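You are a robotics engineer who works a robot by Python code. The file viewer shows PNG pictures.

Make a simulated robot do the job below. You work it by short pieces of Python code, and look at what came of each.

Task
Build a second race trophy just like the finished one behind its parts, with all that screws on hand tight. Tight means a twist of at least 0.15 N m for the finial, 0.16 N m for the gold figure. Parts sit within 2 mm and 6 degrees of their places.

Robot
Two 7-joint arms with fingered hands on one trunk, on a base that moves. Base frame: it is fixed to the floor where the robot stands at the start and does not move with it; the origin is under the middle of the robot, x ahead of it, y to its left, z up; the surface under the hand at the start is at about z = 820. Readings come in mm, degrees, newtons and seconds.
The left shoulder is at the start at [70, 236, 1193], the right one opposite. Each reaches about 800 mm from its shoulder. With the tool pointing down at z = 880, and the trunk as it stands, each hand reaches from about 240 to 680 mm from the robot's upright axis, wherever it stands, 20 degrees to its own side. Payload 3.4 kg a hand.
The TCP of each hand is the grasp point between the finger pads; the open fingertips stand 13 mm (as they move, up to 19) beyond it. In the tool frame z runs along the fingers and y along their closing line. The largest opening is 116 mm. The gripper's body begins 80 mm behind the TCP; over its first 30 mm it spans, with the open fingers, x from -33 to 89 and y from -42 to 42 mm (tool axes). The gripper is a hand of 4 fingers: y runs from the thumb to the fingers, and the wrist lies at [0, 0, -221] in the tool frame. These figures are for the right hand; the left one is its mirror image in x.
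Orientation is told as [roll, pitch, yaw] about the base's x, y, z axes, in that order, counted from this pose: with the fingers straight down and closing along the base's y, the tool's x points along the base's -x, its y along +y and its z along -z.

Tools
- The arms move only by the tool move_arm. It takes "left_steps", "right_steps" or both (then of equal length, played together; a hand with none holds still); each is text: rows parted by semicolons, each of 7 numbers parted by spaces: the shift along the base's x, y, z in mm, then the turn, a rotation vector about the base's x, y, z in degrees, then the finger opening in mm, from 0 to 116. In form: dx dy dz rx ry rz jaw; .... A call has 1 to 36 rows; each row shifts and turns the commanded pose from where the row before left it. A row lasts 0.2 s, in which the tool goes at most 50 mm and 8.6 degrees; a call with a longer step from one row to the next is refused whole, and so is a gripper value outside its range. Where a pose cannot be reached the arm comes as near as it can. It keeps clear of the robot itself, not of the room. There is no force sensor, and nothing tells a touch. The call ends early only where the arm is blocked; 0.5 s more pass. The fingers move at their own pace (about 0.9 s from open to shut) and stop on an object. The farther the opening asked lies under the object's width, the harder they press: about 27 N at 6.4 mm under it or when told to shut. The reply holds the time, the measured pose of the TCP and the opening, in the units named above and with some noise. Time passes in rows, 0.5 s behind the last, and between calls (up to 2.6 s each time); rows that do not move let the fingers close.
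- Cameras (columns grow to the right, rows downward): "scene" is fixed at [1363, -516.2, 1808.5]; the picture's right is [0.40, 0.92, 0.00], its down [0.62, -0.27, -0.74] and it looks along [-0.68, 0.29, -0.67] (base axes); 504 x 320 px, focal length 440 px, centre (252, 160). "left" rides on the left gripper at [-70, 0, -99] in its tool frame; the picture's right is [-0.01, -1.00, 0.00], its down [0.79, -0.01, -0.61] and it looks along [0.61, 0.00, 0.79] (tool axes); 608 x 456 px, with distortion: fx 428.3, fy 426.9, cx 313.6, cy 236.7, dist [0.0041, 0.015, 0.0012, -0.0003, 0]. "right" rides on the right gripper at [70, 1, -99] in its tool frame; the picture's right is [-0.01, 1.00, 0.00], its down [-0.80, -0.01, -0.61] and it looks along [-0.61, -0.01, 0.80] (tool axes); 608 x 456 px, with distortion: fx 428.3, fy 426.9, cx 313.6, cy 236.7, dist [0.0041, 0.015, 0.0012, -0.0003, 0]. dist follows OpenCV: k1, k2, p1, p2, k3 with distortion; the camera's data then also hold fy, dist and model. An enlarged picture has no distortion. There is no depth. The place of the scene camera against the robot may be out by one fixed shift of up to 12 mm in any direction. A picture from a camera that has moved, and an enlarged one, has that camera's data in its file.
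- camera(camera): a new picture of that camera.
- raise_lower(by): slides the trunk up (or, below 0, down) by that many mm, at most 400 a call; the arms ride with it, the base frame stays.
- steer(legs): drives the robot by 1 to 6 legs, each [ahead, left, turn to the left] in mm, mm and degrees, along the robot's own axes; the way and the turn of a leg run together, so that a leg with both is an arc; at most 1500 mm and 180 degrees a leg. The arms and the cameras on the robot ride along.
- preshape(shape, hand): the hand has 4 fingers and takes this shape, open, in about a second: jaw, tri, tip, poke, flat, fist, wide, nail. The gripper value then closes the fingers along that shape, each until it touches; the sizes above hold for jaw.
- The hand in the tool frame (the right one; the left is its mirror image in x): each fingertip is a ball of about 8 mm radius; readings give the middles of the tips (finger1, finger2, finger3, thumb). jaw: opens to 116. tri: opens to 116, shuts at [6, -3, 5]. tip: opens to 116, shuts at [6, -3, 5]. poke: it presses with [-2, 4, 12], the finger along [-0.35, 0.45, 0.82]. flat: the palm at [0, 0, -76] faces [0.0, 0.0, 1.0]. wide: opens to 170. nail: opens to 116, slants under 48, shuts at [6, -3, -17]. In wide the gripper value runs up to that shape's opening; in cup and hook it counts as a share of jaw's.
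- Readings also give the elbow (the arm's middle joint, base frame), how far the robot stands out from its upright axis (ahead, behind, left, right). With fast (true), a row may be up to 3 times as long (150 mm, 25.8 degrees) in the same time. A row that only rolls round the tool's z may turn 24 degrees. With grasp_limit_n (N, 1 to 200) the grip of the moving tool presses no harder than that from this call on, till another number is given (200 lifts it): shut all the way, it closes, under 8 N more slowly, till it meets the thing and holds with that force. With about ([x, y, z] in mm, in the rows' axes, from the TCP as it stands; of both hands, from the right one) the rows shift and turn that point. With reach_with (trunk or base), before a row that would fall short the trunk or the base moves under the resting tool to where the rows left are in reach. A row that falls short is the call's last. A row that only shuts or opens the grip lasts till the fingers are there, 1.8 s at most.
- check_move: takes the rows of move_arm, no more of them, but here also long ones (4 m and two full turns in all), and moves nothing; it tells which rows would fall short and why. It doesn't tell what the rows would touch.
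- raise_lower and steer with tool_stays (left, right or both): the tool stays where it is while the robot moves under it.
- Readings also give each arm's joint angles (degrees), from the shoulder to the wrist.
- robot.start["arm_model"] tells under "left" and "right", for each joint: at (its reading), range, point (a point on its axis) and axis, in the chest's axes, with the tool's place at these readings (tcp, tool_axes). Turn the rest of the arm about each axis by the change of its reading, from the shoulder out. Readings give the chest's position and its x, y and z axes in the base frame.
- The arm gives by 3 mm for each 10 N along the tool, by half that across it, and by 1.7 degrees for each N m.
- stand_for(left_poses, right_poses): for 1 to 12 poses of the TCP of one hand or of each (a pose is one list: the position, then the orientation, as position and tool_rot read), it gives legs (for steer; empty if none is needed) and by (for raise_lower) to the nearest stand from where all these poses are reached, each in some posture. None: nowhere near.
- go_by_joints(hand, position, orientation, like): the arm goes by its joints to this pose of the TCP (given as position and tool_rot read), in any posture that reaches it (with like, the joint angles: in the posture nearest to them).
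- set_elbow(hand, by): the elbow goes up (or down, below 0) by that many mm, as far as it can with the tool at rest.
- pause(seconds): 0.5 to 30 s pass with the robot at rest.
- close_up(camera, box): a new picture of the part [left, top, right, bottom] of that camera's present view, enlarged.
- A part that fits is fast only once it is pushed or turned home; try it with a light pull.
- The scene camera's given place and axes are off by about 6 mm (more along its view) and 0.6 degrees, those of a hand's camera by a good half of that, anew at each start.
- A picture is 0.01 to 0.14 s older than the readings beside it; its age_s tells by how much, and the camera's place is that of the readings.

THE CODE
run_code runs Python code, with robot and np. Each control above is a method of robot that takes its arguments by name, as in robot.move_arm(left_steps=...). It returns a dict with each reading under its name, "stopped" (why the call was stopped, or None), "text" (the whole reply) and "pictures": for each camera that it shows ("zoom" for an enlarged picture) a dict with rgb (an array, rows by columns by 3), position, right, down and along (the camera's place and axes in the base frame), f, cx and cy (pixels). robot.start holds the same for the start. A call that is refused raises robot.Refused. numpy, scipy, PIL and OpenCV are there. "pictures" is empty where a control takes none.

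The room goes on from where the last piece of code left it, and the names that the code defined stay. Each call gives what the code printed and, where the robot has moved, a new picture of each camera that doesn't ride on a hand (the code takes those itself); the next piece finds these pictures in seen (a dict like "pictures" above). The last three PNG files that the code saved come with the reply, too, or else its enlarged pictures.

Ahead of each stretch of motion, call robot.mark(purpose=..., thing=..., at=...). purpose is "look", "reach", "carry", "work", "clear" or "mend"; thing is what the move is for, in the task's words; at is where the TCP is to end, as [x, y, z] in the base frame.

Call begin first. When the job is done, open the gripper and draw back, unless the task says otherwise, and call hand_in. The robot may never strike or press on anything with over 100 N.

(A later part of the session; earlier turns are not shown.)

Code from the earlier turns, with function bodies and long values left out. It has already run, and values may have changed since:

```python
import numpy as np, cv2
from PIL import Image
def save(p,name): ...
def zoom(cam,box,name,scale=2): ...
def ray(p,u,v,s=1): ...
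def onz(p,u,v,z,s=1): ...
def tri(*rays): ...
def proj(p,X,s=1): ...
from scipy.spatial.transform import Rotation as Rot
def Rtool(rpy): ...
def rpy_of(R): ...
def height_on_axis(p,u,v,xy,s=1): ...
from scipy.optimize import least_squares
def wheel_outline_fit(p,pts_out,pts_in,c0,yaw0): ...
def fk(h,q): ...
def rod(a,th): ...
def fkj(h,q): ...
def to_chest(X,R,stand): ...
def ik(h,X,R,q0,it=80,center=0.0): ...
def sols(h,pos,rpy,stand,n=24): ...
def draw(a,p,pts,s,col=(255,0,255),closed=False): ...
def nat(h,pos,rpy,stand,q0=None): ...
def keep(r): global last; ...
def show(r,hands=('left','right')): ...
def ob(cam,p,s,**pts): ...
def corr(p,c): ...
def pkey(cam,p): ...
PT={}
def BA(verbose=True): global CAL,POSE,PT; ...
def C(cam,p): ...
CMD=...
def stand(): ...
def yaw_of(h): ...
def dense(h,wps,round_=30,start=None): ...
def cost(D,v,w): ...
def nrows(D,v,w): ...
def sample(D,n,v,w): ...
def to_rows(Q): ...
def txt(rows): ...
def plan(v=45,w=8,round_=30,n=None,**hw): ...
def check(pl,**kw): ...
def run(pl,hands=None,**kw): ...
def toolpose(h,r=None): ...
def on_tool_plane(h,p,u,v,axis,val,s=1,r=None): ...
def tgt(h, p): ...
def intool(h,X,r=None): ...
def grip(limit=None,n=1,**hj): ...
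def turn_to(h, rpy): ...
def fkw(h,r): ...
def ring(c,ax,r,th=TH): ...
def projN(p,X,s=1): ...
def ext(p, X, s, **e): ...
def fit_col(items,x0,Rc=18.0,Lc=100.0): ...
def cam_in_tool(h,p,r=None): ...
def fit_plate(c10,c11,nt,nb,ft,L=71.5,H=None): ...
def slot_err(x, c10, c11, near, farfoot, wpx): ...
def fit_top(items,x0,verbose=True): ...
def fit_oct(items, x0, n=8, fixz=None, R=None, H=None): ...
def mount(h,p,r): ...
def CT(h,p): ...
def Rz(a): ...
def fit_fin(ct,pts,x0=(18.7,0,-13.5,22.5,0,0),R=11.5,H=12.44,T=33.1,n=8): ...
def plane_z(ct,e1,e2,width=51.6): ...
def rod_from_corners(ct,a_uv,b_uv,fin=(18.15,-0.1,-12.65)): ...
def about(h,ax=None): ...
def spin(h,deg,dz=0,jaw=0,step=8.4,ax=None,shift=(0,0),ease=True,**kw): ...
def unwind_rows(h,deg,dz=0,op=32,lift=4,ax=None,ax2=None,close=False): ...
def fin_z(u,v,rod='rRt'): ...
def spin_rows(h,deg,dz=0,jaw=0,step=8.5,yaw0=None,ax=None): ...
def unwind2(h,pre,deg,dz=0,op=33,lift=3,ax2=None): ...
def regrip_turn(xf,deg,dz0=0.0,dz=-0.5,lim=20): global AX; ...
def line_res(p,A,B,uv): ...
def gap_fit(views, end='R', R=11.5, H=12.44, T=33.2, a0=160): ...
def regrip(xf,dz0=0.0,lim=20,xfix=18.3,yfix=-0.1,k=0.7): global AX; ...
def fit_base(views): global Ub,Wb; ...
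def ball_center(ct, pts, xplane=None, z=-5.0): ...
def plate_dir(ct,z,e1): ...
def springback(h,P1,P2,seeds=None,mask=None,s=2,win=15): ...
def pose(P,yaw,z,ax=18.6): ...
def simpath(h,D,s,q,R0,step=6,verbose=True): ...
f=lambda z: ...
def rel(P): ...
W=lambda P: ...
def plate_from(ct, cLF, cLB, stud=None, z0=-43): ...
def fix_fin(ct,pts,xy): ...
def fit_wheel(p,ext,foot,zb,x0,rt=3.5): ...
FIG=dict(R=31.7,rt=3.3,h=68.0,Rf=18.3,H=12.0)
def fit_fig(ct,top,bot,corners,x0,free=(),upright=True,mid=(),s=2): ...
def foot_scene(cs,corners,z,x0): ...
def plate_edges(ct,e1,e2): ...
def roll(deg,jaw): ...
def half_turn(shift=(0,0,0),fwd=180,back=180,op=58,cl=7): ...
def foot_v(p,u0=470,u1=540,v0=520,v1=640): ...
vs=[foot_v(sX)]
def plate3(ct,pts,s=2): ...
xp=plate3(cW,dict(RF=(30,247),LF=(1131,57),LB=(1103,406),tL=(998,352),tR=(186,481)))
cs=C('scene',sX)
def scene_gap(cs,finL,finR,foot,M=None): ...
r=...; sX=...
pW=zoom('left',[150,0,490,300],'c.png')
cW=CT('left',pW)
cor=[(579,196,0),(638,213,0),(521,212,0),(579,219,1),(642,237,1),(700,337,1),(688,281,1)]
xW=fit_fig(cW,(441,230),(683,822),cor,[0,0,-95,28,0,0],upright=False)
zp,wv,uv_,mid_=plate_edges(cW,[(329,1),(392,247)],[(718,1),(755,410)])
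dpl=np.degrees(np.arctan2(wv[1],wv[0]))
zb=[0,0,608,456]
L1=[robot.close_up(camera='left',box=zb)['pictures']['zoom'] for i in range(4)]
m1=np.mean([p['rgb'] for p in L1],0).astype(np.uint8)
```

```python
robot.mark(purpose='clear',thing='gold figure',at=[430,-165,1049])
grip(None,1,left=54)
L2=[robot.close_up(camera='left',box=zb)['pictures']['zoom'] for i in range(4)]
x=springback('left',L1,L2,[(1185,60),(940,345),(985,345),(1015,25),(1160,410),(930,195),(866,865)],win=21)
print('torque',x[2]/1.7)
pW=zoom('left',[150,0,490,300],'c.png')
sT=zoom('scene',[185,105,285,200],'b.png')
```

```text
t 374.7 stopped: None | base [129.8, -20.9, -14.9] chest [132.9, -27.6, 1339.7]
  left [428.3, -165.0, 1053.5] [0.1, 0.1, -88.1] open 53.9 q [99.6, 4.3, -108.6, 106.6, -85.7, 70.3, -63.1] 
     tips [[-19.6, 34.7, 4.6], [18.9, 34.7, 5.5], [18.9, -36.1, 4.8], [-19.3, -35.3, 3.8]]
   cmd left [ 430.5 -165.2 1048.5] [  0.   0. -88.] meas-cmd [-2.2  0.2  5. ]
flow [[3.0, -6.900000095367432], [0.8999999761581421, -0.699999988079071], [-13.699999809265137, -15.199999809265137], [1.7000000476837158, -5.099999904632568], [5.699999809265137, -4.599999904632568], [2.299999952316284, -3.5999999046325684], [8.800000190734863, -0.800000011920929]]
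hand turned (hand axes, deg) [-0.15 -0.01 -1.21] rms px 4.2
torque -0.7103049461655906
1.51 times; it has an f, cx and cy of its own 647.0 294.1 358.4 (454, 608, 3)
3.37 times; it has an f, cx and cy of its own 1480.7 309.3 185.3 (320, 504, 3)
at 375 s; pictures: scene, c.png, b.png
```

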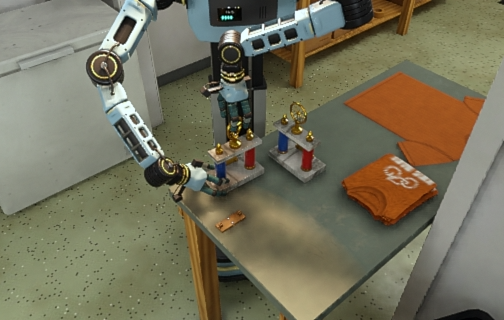

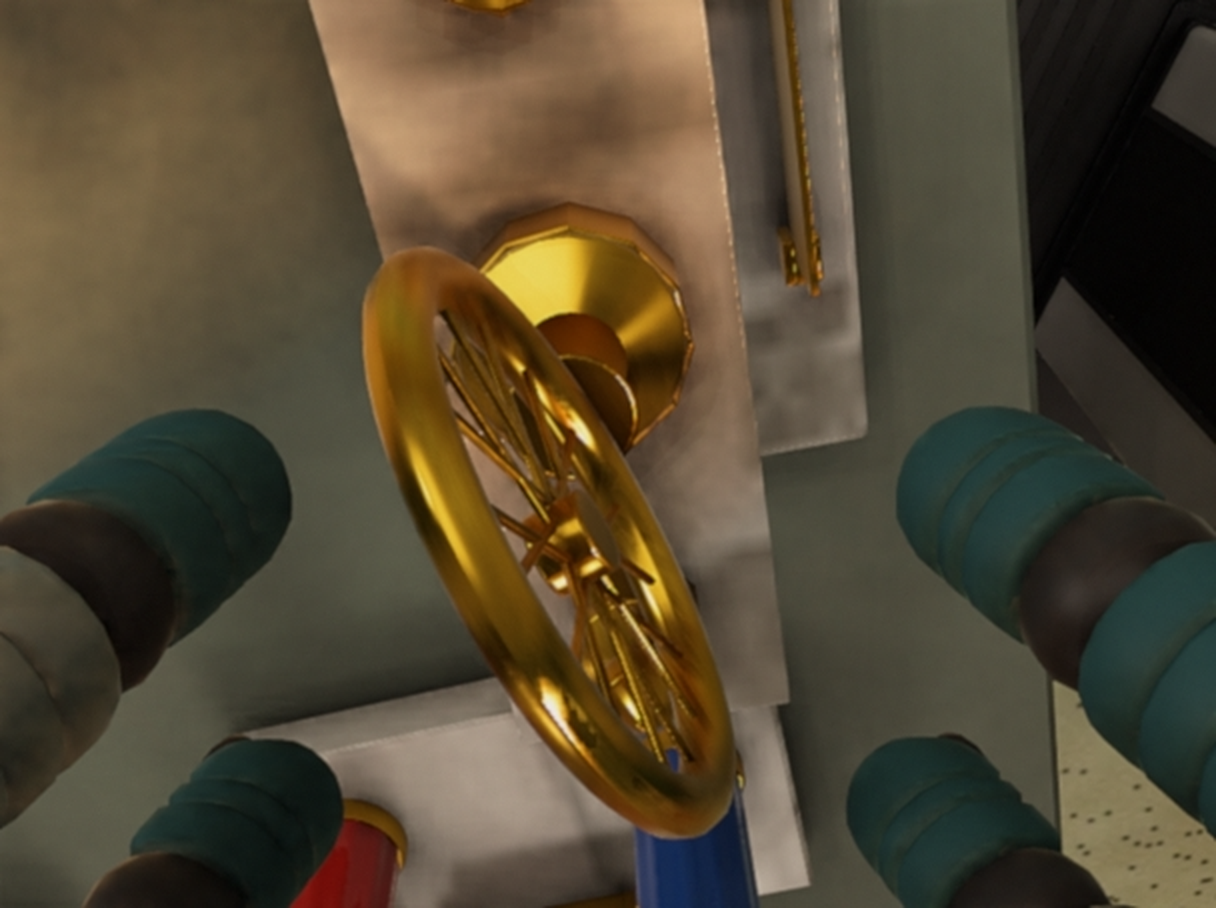

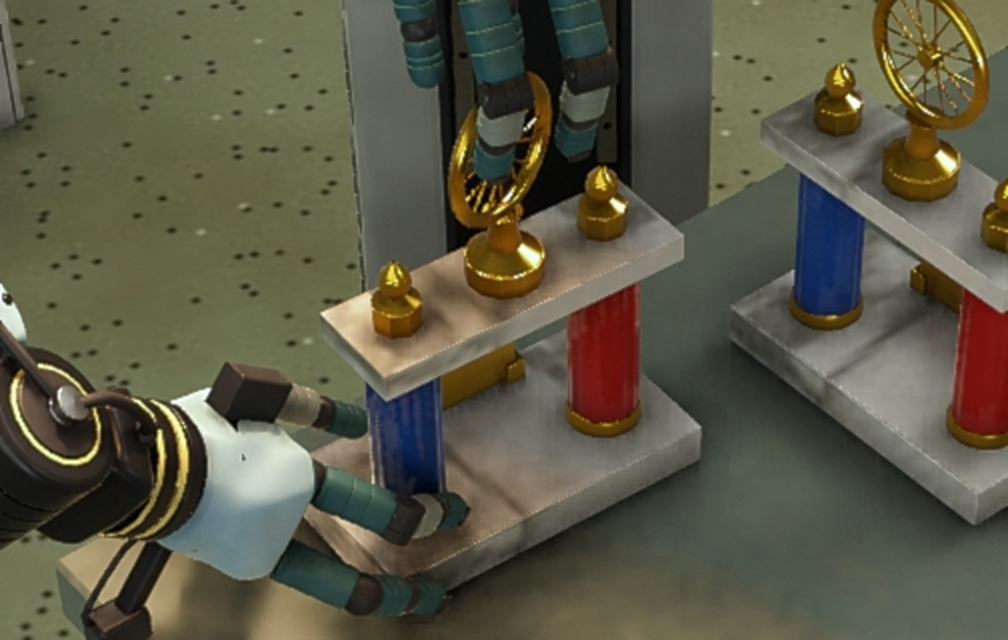

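```python
pl_,pr=CMD['left']['p'],CMD['right']['p']; zt=CMD['right']['R'][:,2]
pl=plan(v=30,w=8,round_=20,left=[(pl_+[0,0,50],0,54),(pl_+[12,15,130],0,54)],right=[(pr-38*zt,0,114),(pr-80*zt+[0,0,25],0,114),(pr-120*zt+[0,-10,65],0,114)])
pl={'left':np.vstack([[[0,0,0,0,0,0,54]],pl['left']]),'right':np.vstack([[[0,0,0,0,0,0,114]],pl['right']])}
pl['right'][:,6]=114
check(pl); print(pl['right'].round(1)); print(pl['left'].round(1))
```

```text
{'left': 9, 'right': 9} every row is in reach
left fingertips at the last pose, as now bent (base frame): [[476.0, -168.0, 1179.0], [475.0, -130.0, 1179.0], [405.0, -132.0, 1179.0], [406.0, -170.0, 1180.0]]
right fingertips at the last pose, as now bent (base frame): [[414.0, -360.0, 971.0], [427.0, -331.0, 1001.0], [494.0, -311.0, 1001.0], [517.0, -330.0, 972.0]]
[[  0.    0.    0.    0.    0.    0.  114. ]
 [  2.9  -9.4   7.7   0.    0.    0.  114. ]
 [  5.7 -18.6  17.4   0.    0.    0.  114. ]
 [  4.6 -15.1  21.5   0.    0.    0.  114. ]
 [  4.2 -13.9  22.4   0.    0.    0.  114. ]
 [  3.6 -14.   22.5   0.    0.    0.  114. ]
 [  3.2 -14.   22.5   0.    0.    0.  114. ]
 [  2.4 -10.5  16.9   0.    0.    0.  114. ]
 [  1.1  -4.9   7.9   0.    0.    0.  114. ]]
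[[ 0.   0.   0.   0.   0.   0.  54. ]
 [ 0.   0.  10.   0.   0.   0.  54. ]
 [ 0.   0.  20.   0.   0.   0.  54. ]
 [ 0.7  0.9 20.   0.   0.   0.  54. ]
 [ 2.2  2.8 19.7  0.   0.   0.  54. ]
 [ 2.9  3.6 19.5  0.   0.   0.  54. ]
 [ 2.9  3.6 19.5  0.   0.   0.  54. ]
 [ 2.2  2.7 14.6  0.   0.   0.  54. ]
 [ 1.   1.3  6.8  0.   0.   0.  54. ]]
at 375 s; pictures: scene
```

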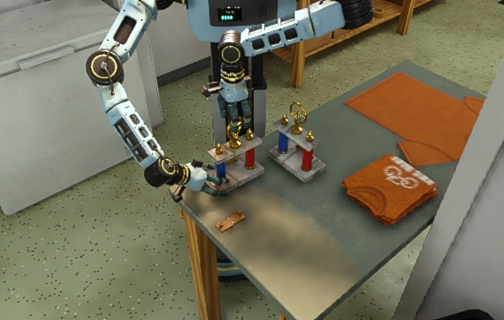

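```python
robot.mark(purpose='clear',thing='trophy',at=[465,-337,990])
r=run(pl)
sT=zoom('scene',[195,95,335,200],'b.png')
pZ=zoom('left',[0,0,608,456],'a.png')
pR=zoom('right',[0,0,608,456],'c.png')
```

```text
t 378.0 stopped: None | base [129.8, -20.8, -14.9] chest [134.1, -28.0, 1339.8]
  left [440.8, -151.6, 1184.1] [0.1, 0.1, -88.0] open 53.9 q [110.8, 11.5, -95.3, 108.6, -71.0, 82.8, -68.2] 
     tips [[-19.6, 34.7, 4.6], [18.9, 34.7, 5.5], [18.9, -36.1, 4.8], [-19.3, -35.3, 3.8]]
  right [465.7, -335.6, 989.8] [-0.1, -51.9, 106.8] open 113.3 q [66.3, 55.3, -94.3, 76.7, -46.1, 79.8, -25.5] 
     tips [[18.7, 65.4, 4.3], [-19.1, 64.9, 4.8], [-18.8, -65.5, 4.8], [19.2, -65.3, 5.2]]
   cmd left [ 442.5 -150.2 1178.5] [  0.   0. -88.] meas-cmd [-1.7 -1.4  5.6]
   cmd right [ 464.9 -336.8  989.9] [  0.  -52.  107.1] meas-cmd [ 0.8  1.2 -0.1]
3.05 times; it has an f, cx and cy of its own 1339.7 212.4 198.1 (320, 504, 3)
1.00 times; it has an f, cx and cy of its own 426.4 313.0 236.1 (454, 608, 3)
1.00 times; it has an f, cx and cy of its own 426.4 313.0 236.1 (454, 608, 3)
at 378 s; pictures: scene, b.png, a.png, c.png
```

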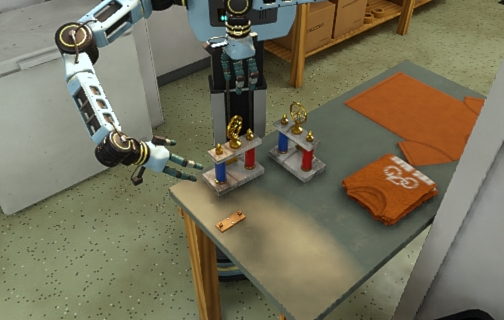

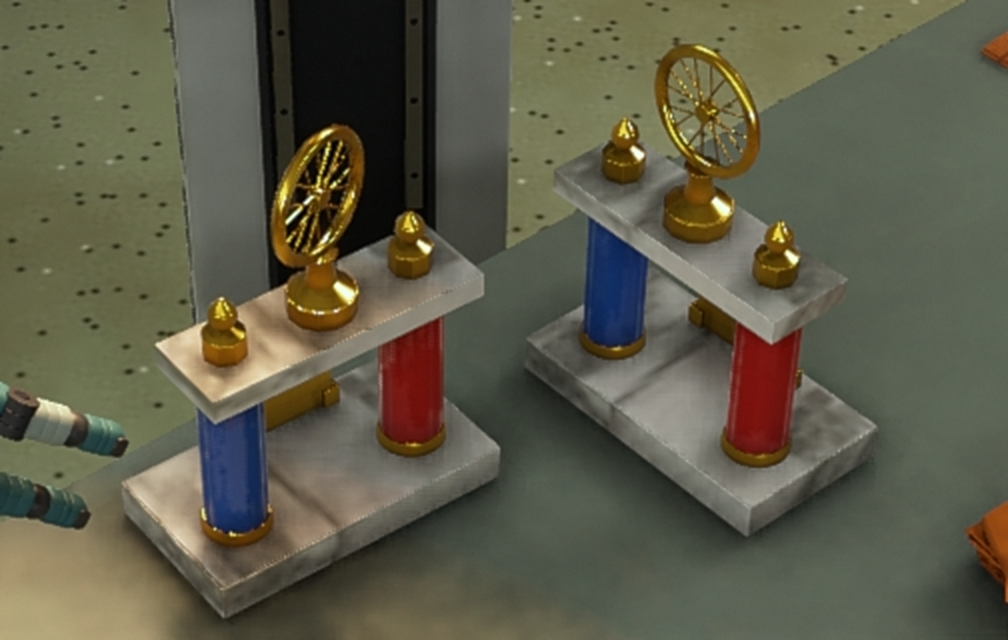

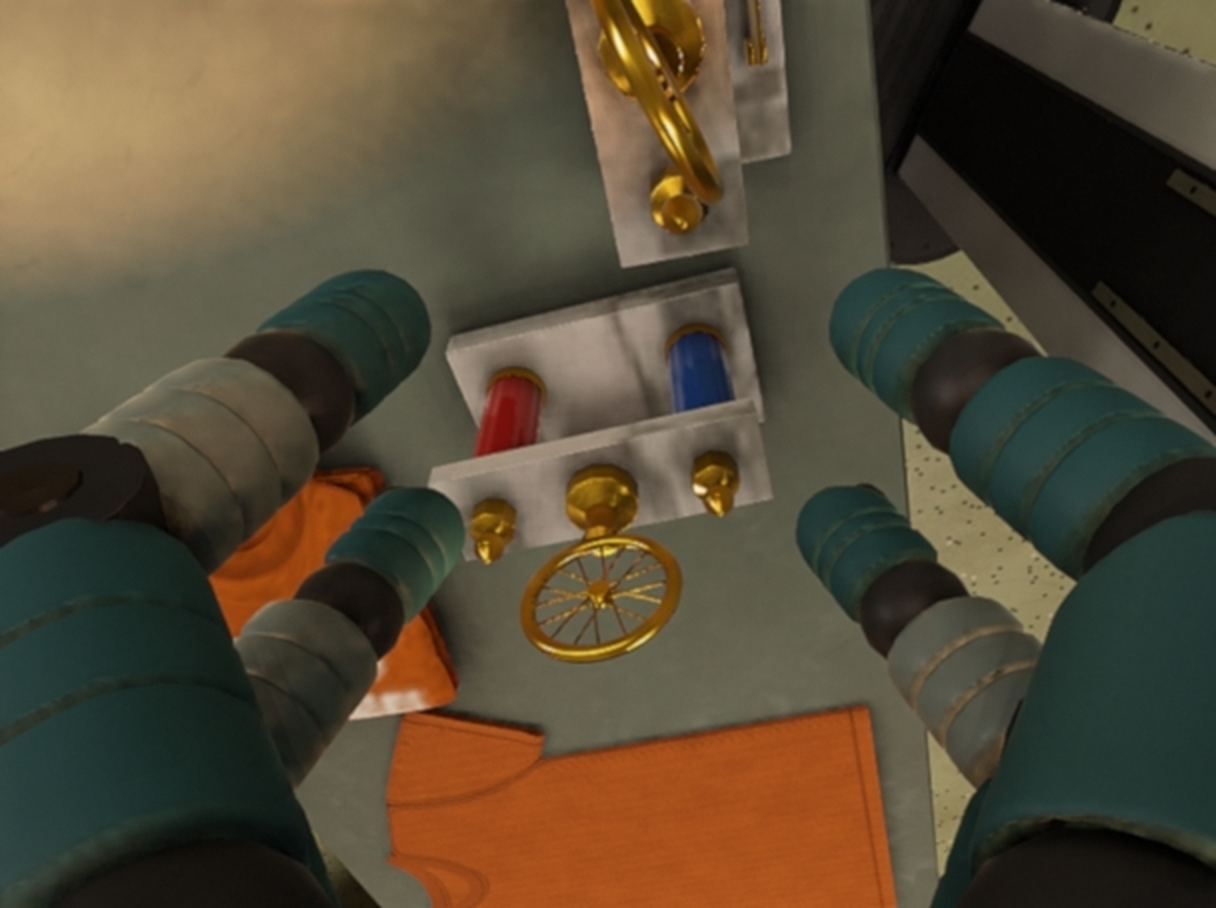

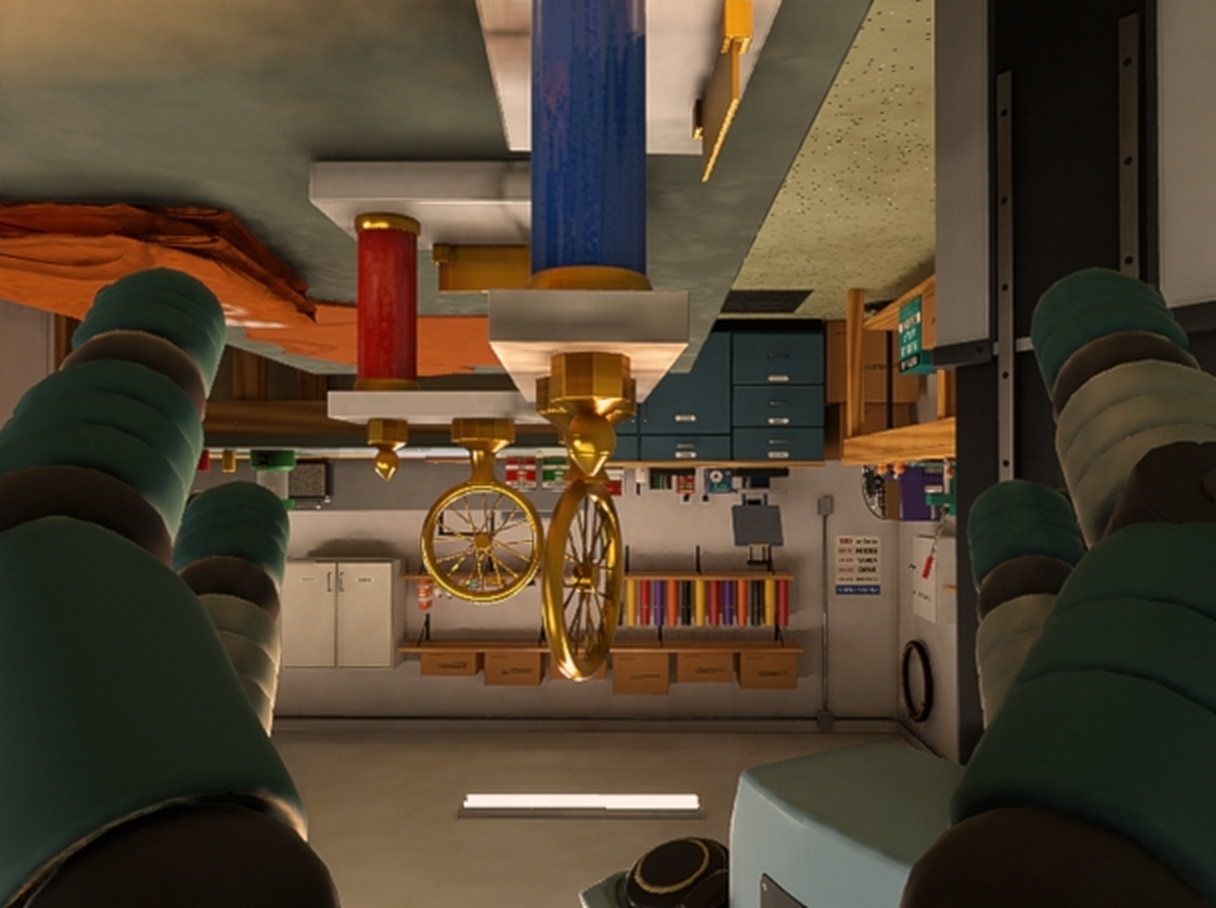

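```python
pR=zoom('right',[225,120,375,232],'a.png')
pR2=zoom('right',[250,0,410,120],'c.png')
sT=zoom('scene',[196,112,276,198],'b.png')
```

```text
4.04 times; it has an f, cx and cy of its own 1731.1 358.9 473.3 (454, 608, 3)
3.78 times; it has an f, cx and cy of its own 1619.5 241.8 897.3 (454, 608, 3)
3.72 times; it has an f, cx and cy of its own 1635.7 311.5 178.6 (320, 504, 3)
at 378 s; pictures: a.png, c.png, b.png
```

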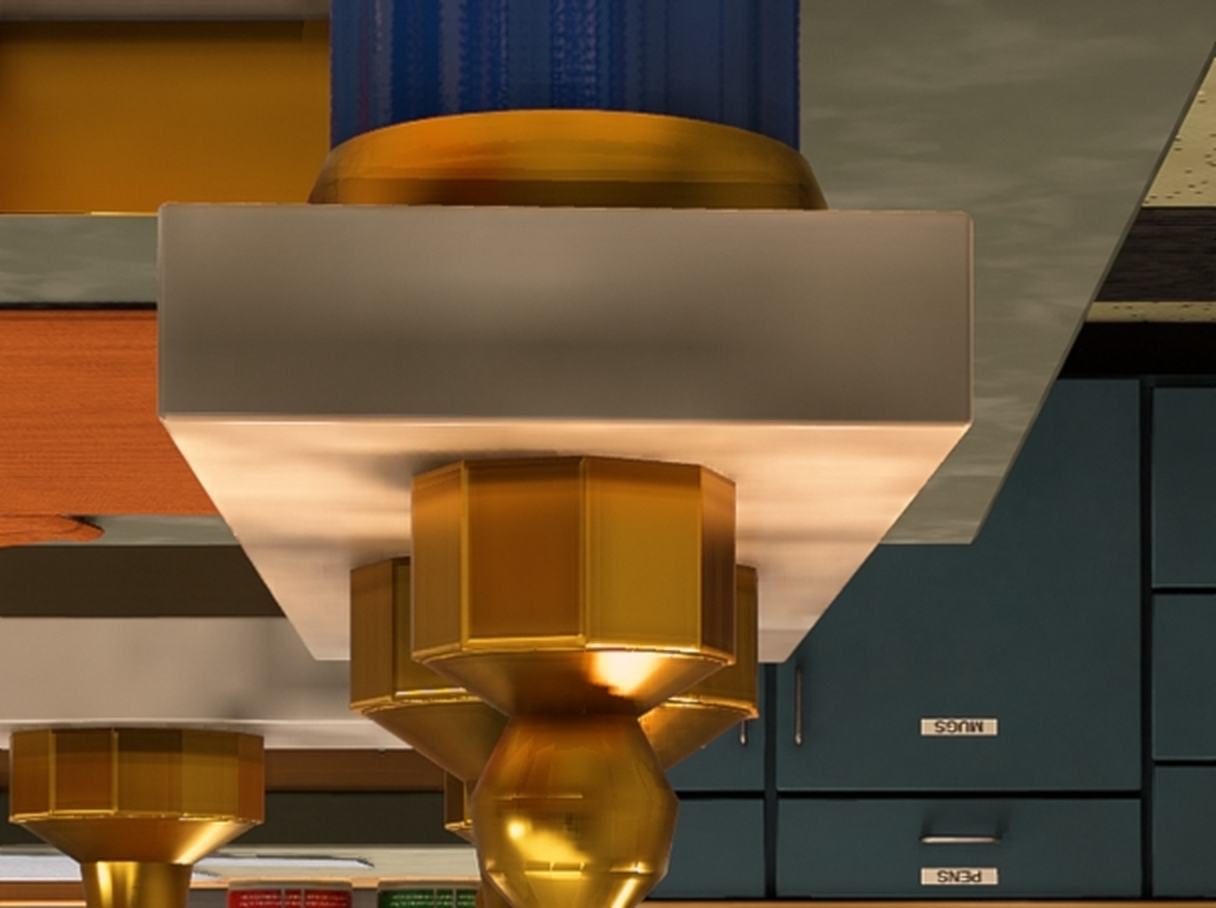

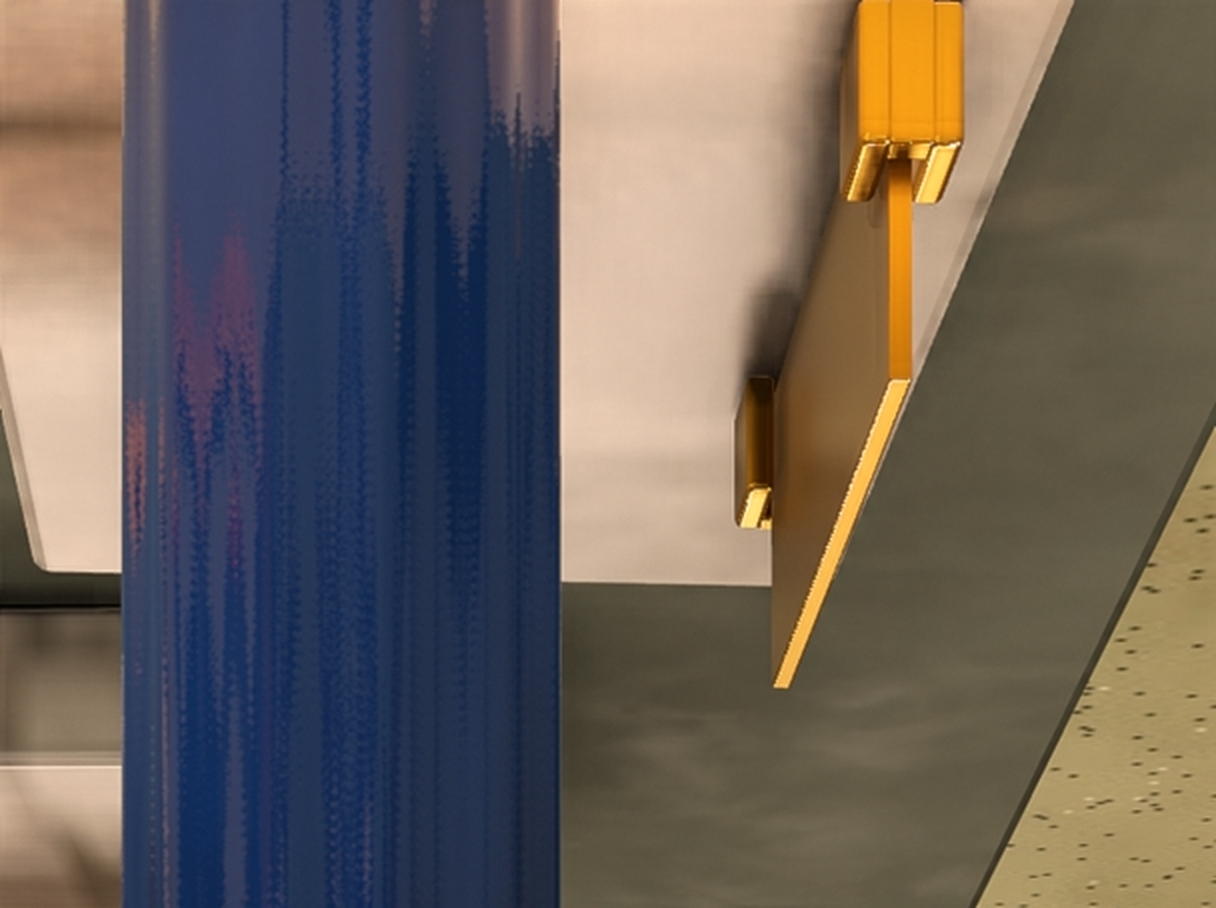

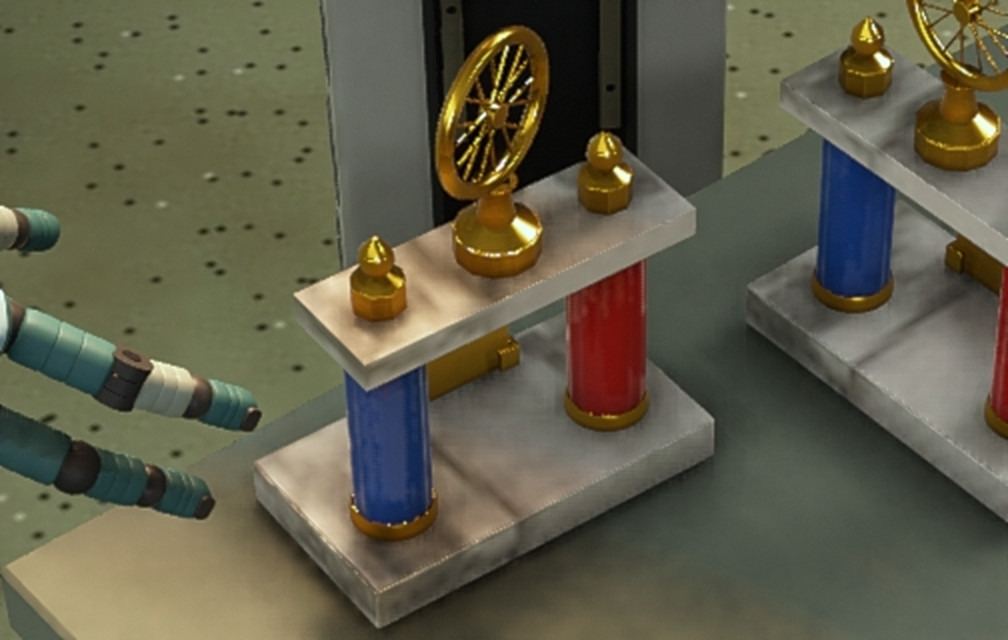

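```python
cr=C('right',pR)
Mp=[((25.8,-79.8,0),(161,418)),((-25.8,-79.8,0),(972,425)),((25.8,79.8,0),(317,660)),((-25.8,79.8,0),(787,663)),((25.8,-79.8,-13.3),(160,202)),((-25.8,-79.8,-13.3),(974,211))]
def res(x):
    Rm=Rot.from_rotvec([x[4],x[5],0],degrees=True).as_matrix()@Rz(x[3]); out=[]
    for P,uv in Mp: X=Rm@np.array(P)+x[:3]; out+=list((proj(cr,X,2)-uv)/2/cr['f']*np.linalg.norm(X-cr['position']))
    return out
rr=least_squares(res,[430,-165,957,12,0,0]); x=rr.x; print('plate',x.round(2),np.sqrt(np.mean(rr.fun**2)).round(2)); Rm=Rot.from_rotvec([x[4],x[5],0],degrees=True).as_matrix()@Rz(x[3])
def gapfit(o,Rr,H,n,pts):
    def r2(y):
        out=[]; a=np.radians(y[1])+np.arange(n)*2*np.pi/n
        for u,v,lv in pts:
            uv,z=projN(cr,np.c_[o[0]+y[2]+Rr*np.cos(a),o[1]+Rr*np.sin(a),np.full(n,y[0]+lv*H)]@Rm.T+x[:3],2); i=np.argmin(np.linalg.norm(uv-[u,v],axis=1)); out+=list((uv[i]-[u,v])/2/cr['f']*z[i])
        return out
    b=min((least_squares(r2,[0,a,0]) for a in np.arange(0,360/n,6)),key=lambda r:r.cost); print('gap, corner angle, across shift',b.x.round(2),np.sqrt(np.mean(b.fun**2)).round(2))
gapfit((-1,-55.8),11.5,12.44,8,[(584,456,0),(463,460,0),(700,463,0),(412,477,0),(735,482,0),(584,640,1),(464,643,1),(700,648,1)])
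gapfit((0,0),18,11.2,12,[(351,570,0),(757,568,0),(393,558,0),(351,710,1),(758,716,1)])
cs=C('scene',sT)
B=[onz(cs,*q,843.6,2) for q in [(254,465),(380,596),(714,421)]]; P=[onz(cs,*q,956.7,2) for q in [(294,295),(367,362),(696,208)]]
wb=(B[2]-B[1])/np.linalg.norm(B[2]-B[1]); ub=np.array([wb[1],-wb[0],0]); cb=(B[0]+B[2])/2; cp=(P[0]+P[2])/2
print('base centre',cb.round(1),'dir',np.degrees(np.arctan2(wb[1],wb[0])).round(1),'plate centre in base',((cp-cb)@ub).round(1),((cp-cb)@wb).round(1),'plate dir',np.degrees(np.arctan2(*(P[2]-P[1])[[1,0]])).round(1))
for nm,q in (('blue',(393.5,508)),('red',(607,400))):
    c=onz(cs,*q,848,2); print(nm,((c-cb)@ub).round(1),((c-cb)@wb).round(1))
m=[PT['mbFB'],PT['mbFF'],PT['mbNB'],PT['mbNF']]; cm=np.mean(m,0); wm=(m[0]-m[2]+m[1]-m[3]); wm/=np.linalg.norm(wm); um=np.array([wm[1],-wm[0],0]); cpm=(PT['mtFF']+PT['mtNB'])/2
print('model plate centre in its base',((cpm-cm)@um).round(1),((cpm-cm)@wm).round(1))
wN=fit_wheel(cs,(436,549,25,199),(497,278),956.7,[430,-165,124,31.6,68])
```

```text
plate [ 431.21 -165.19  957.54   13.13    0.13    0.2 ] 0.13
gap, corner angle, across shift [ 0.33 42.17  0.38] 0.08
gap, corner angle, across shift [  0.58 -10.66   0.13] 0.25
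base centre [ 421.8 -170.2  843.6] dir 103.5 plate centre in base 10.9 2.3 plate dir 102.5
blue 12.8 -55.5
red 13.4 54.3
model plate centre in its base 11.4 0.1
wheel x,y,yaw,R,h [ 430.63 -165.05  123.28   31.85   68.89] res [-0.3 -0.3  0.   0.   0.7 -0. ]
at 378 s; pictures: none, as the robot has not moved
```

```python
pZ=zoom('left',[280,60,400,150],'a.png')
s1=zoom('scene',[204,132,246,160],'b.png')
s2=zoom('scene',[232,120,274,148],'c.png')
```

```text
5.03 times; it has an f, cx and cy of its own 2153.8 171.1 891.7 (454, 608, 3)
11.43 times; it has an f, cx and cy of its own 5024.0 560.6 320.0 (320, 504, 3)
11.43 times; it has an f, cx and cy of its own 5024.0 240.6 457.1 (320, 504, 3)
at 378 s; pictures: a.png, b.png, c.png
```

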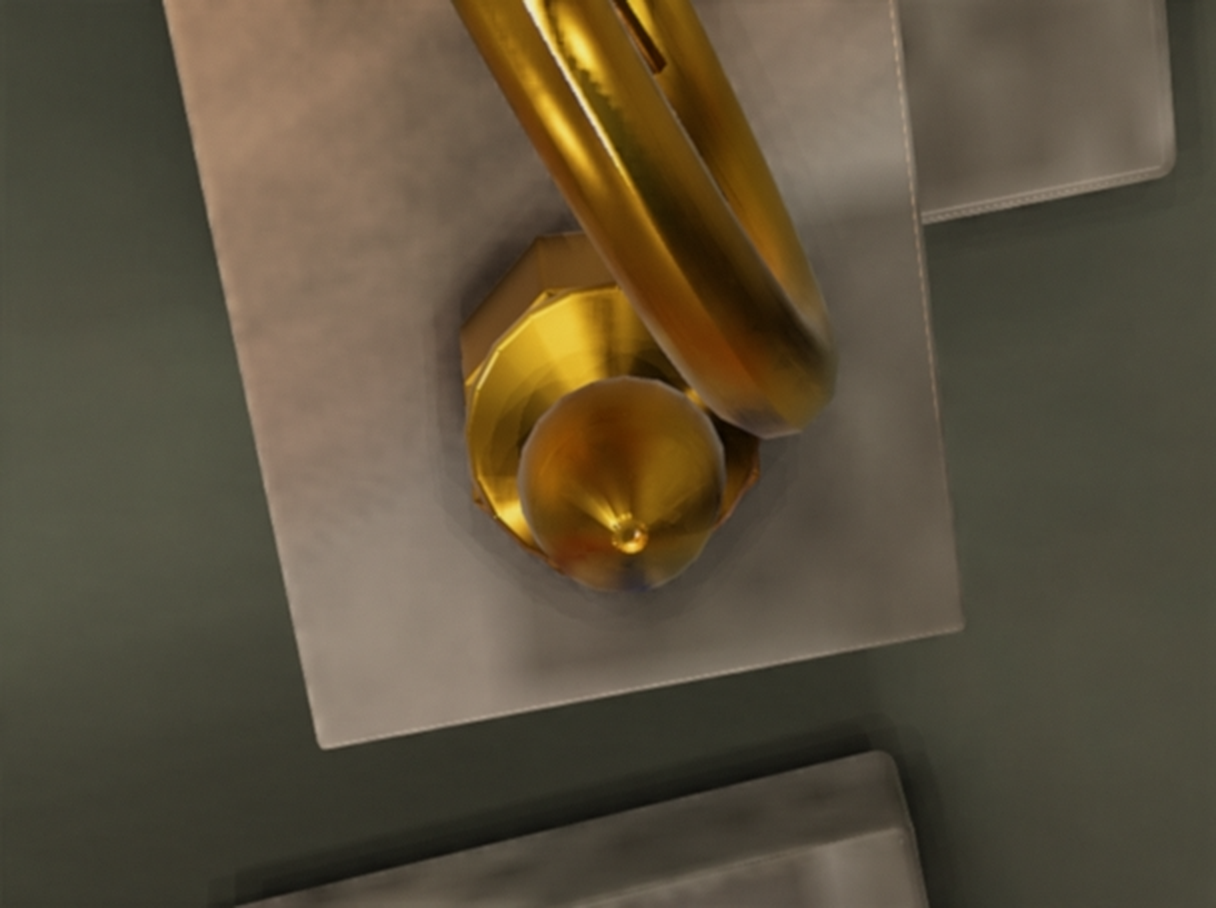

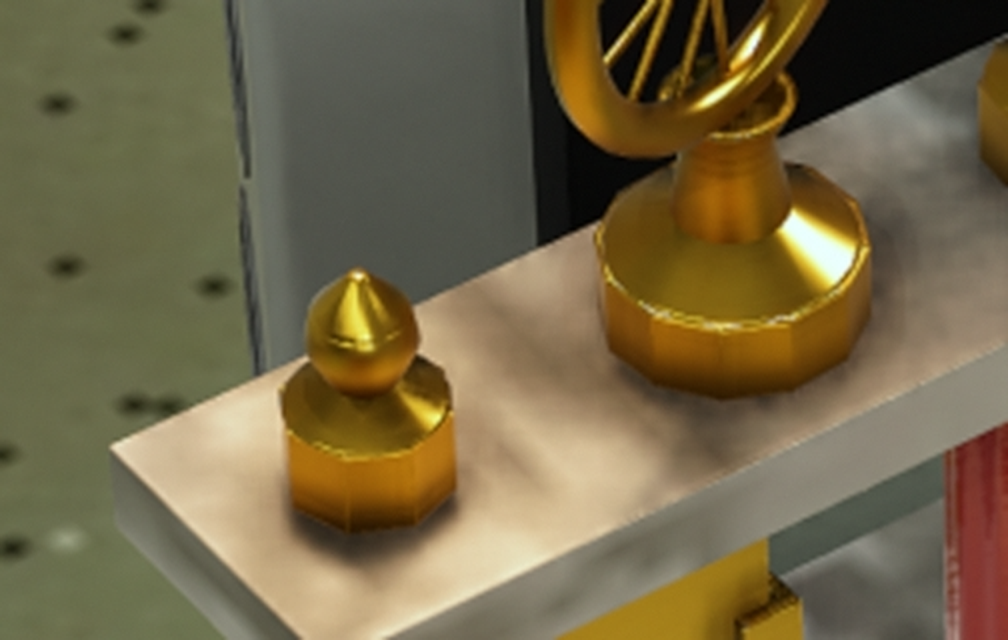

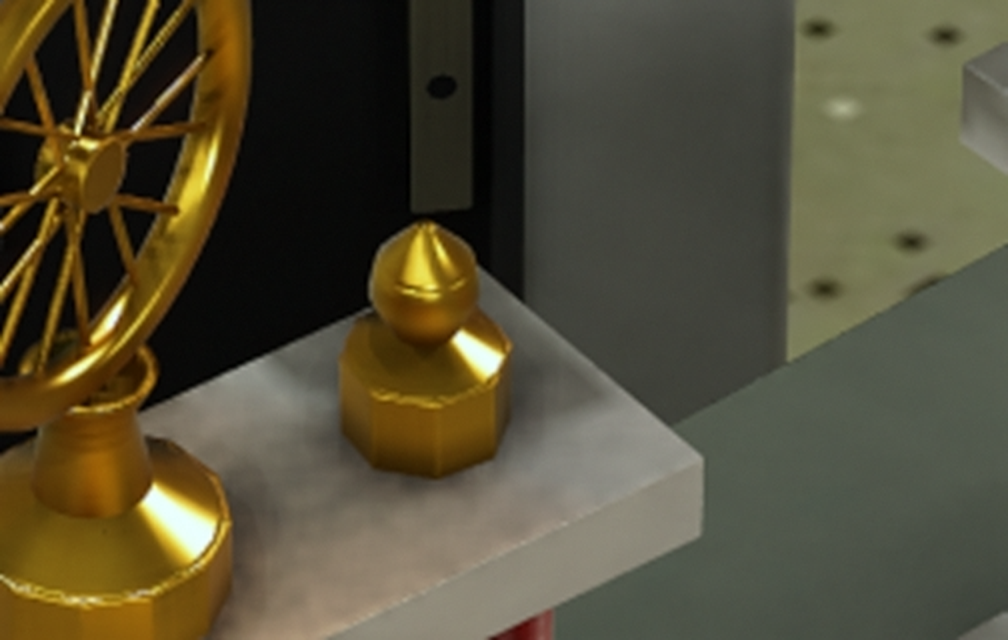

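```python
cZ=CT('left',pZ)
xp,rodh=plate_from(cZ,(964,629),(320,749),None,z0=-225)
xf=fit_fin(cZ,[(538,237,0),(461,327,0),(542,292,1),(466,384,1),(474,501,1),(760,473,1),(629,535,'tip')],x0=(-35,-12,-225,30,0,0))
tip=onz(cZ,629,535,xp[2]+33.1,2); print('left finial in plate frame',(Rz(-xp[3])@(tip-xp[:3])).round(2),'corner vs plate',(xf[3]-xp[3])%45)
```

```text
plate [  14.13   -9.25 -224.46  101.12] rms 0.0
finial bottom xyz, corner, tilt x,y [ -39.55  -21.07 -226.64   28.31   -0.31   -0.34] rms 0.051
left finial in plate frame [-1.07 54.28 33.1 ] corner vs plate 17.194786442836502
at 378 s; pictures: none, as the robot has not moved
```

Request:
hand_in()

```text
Handed in.
```

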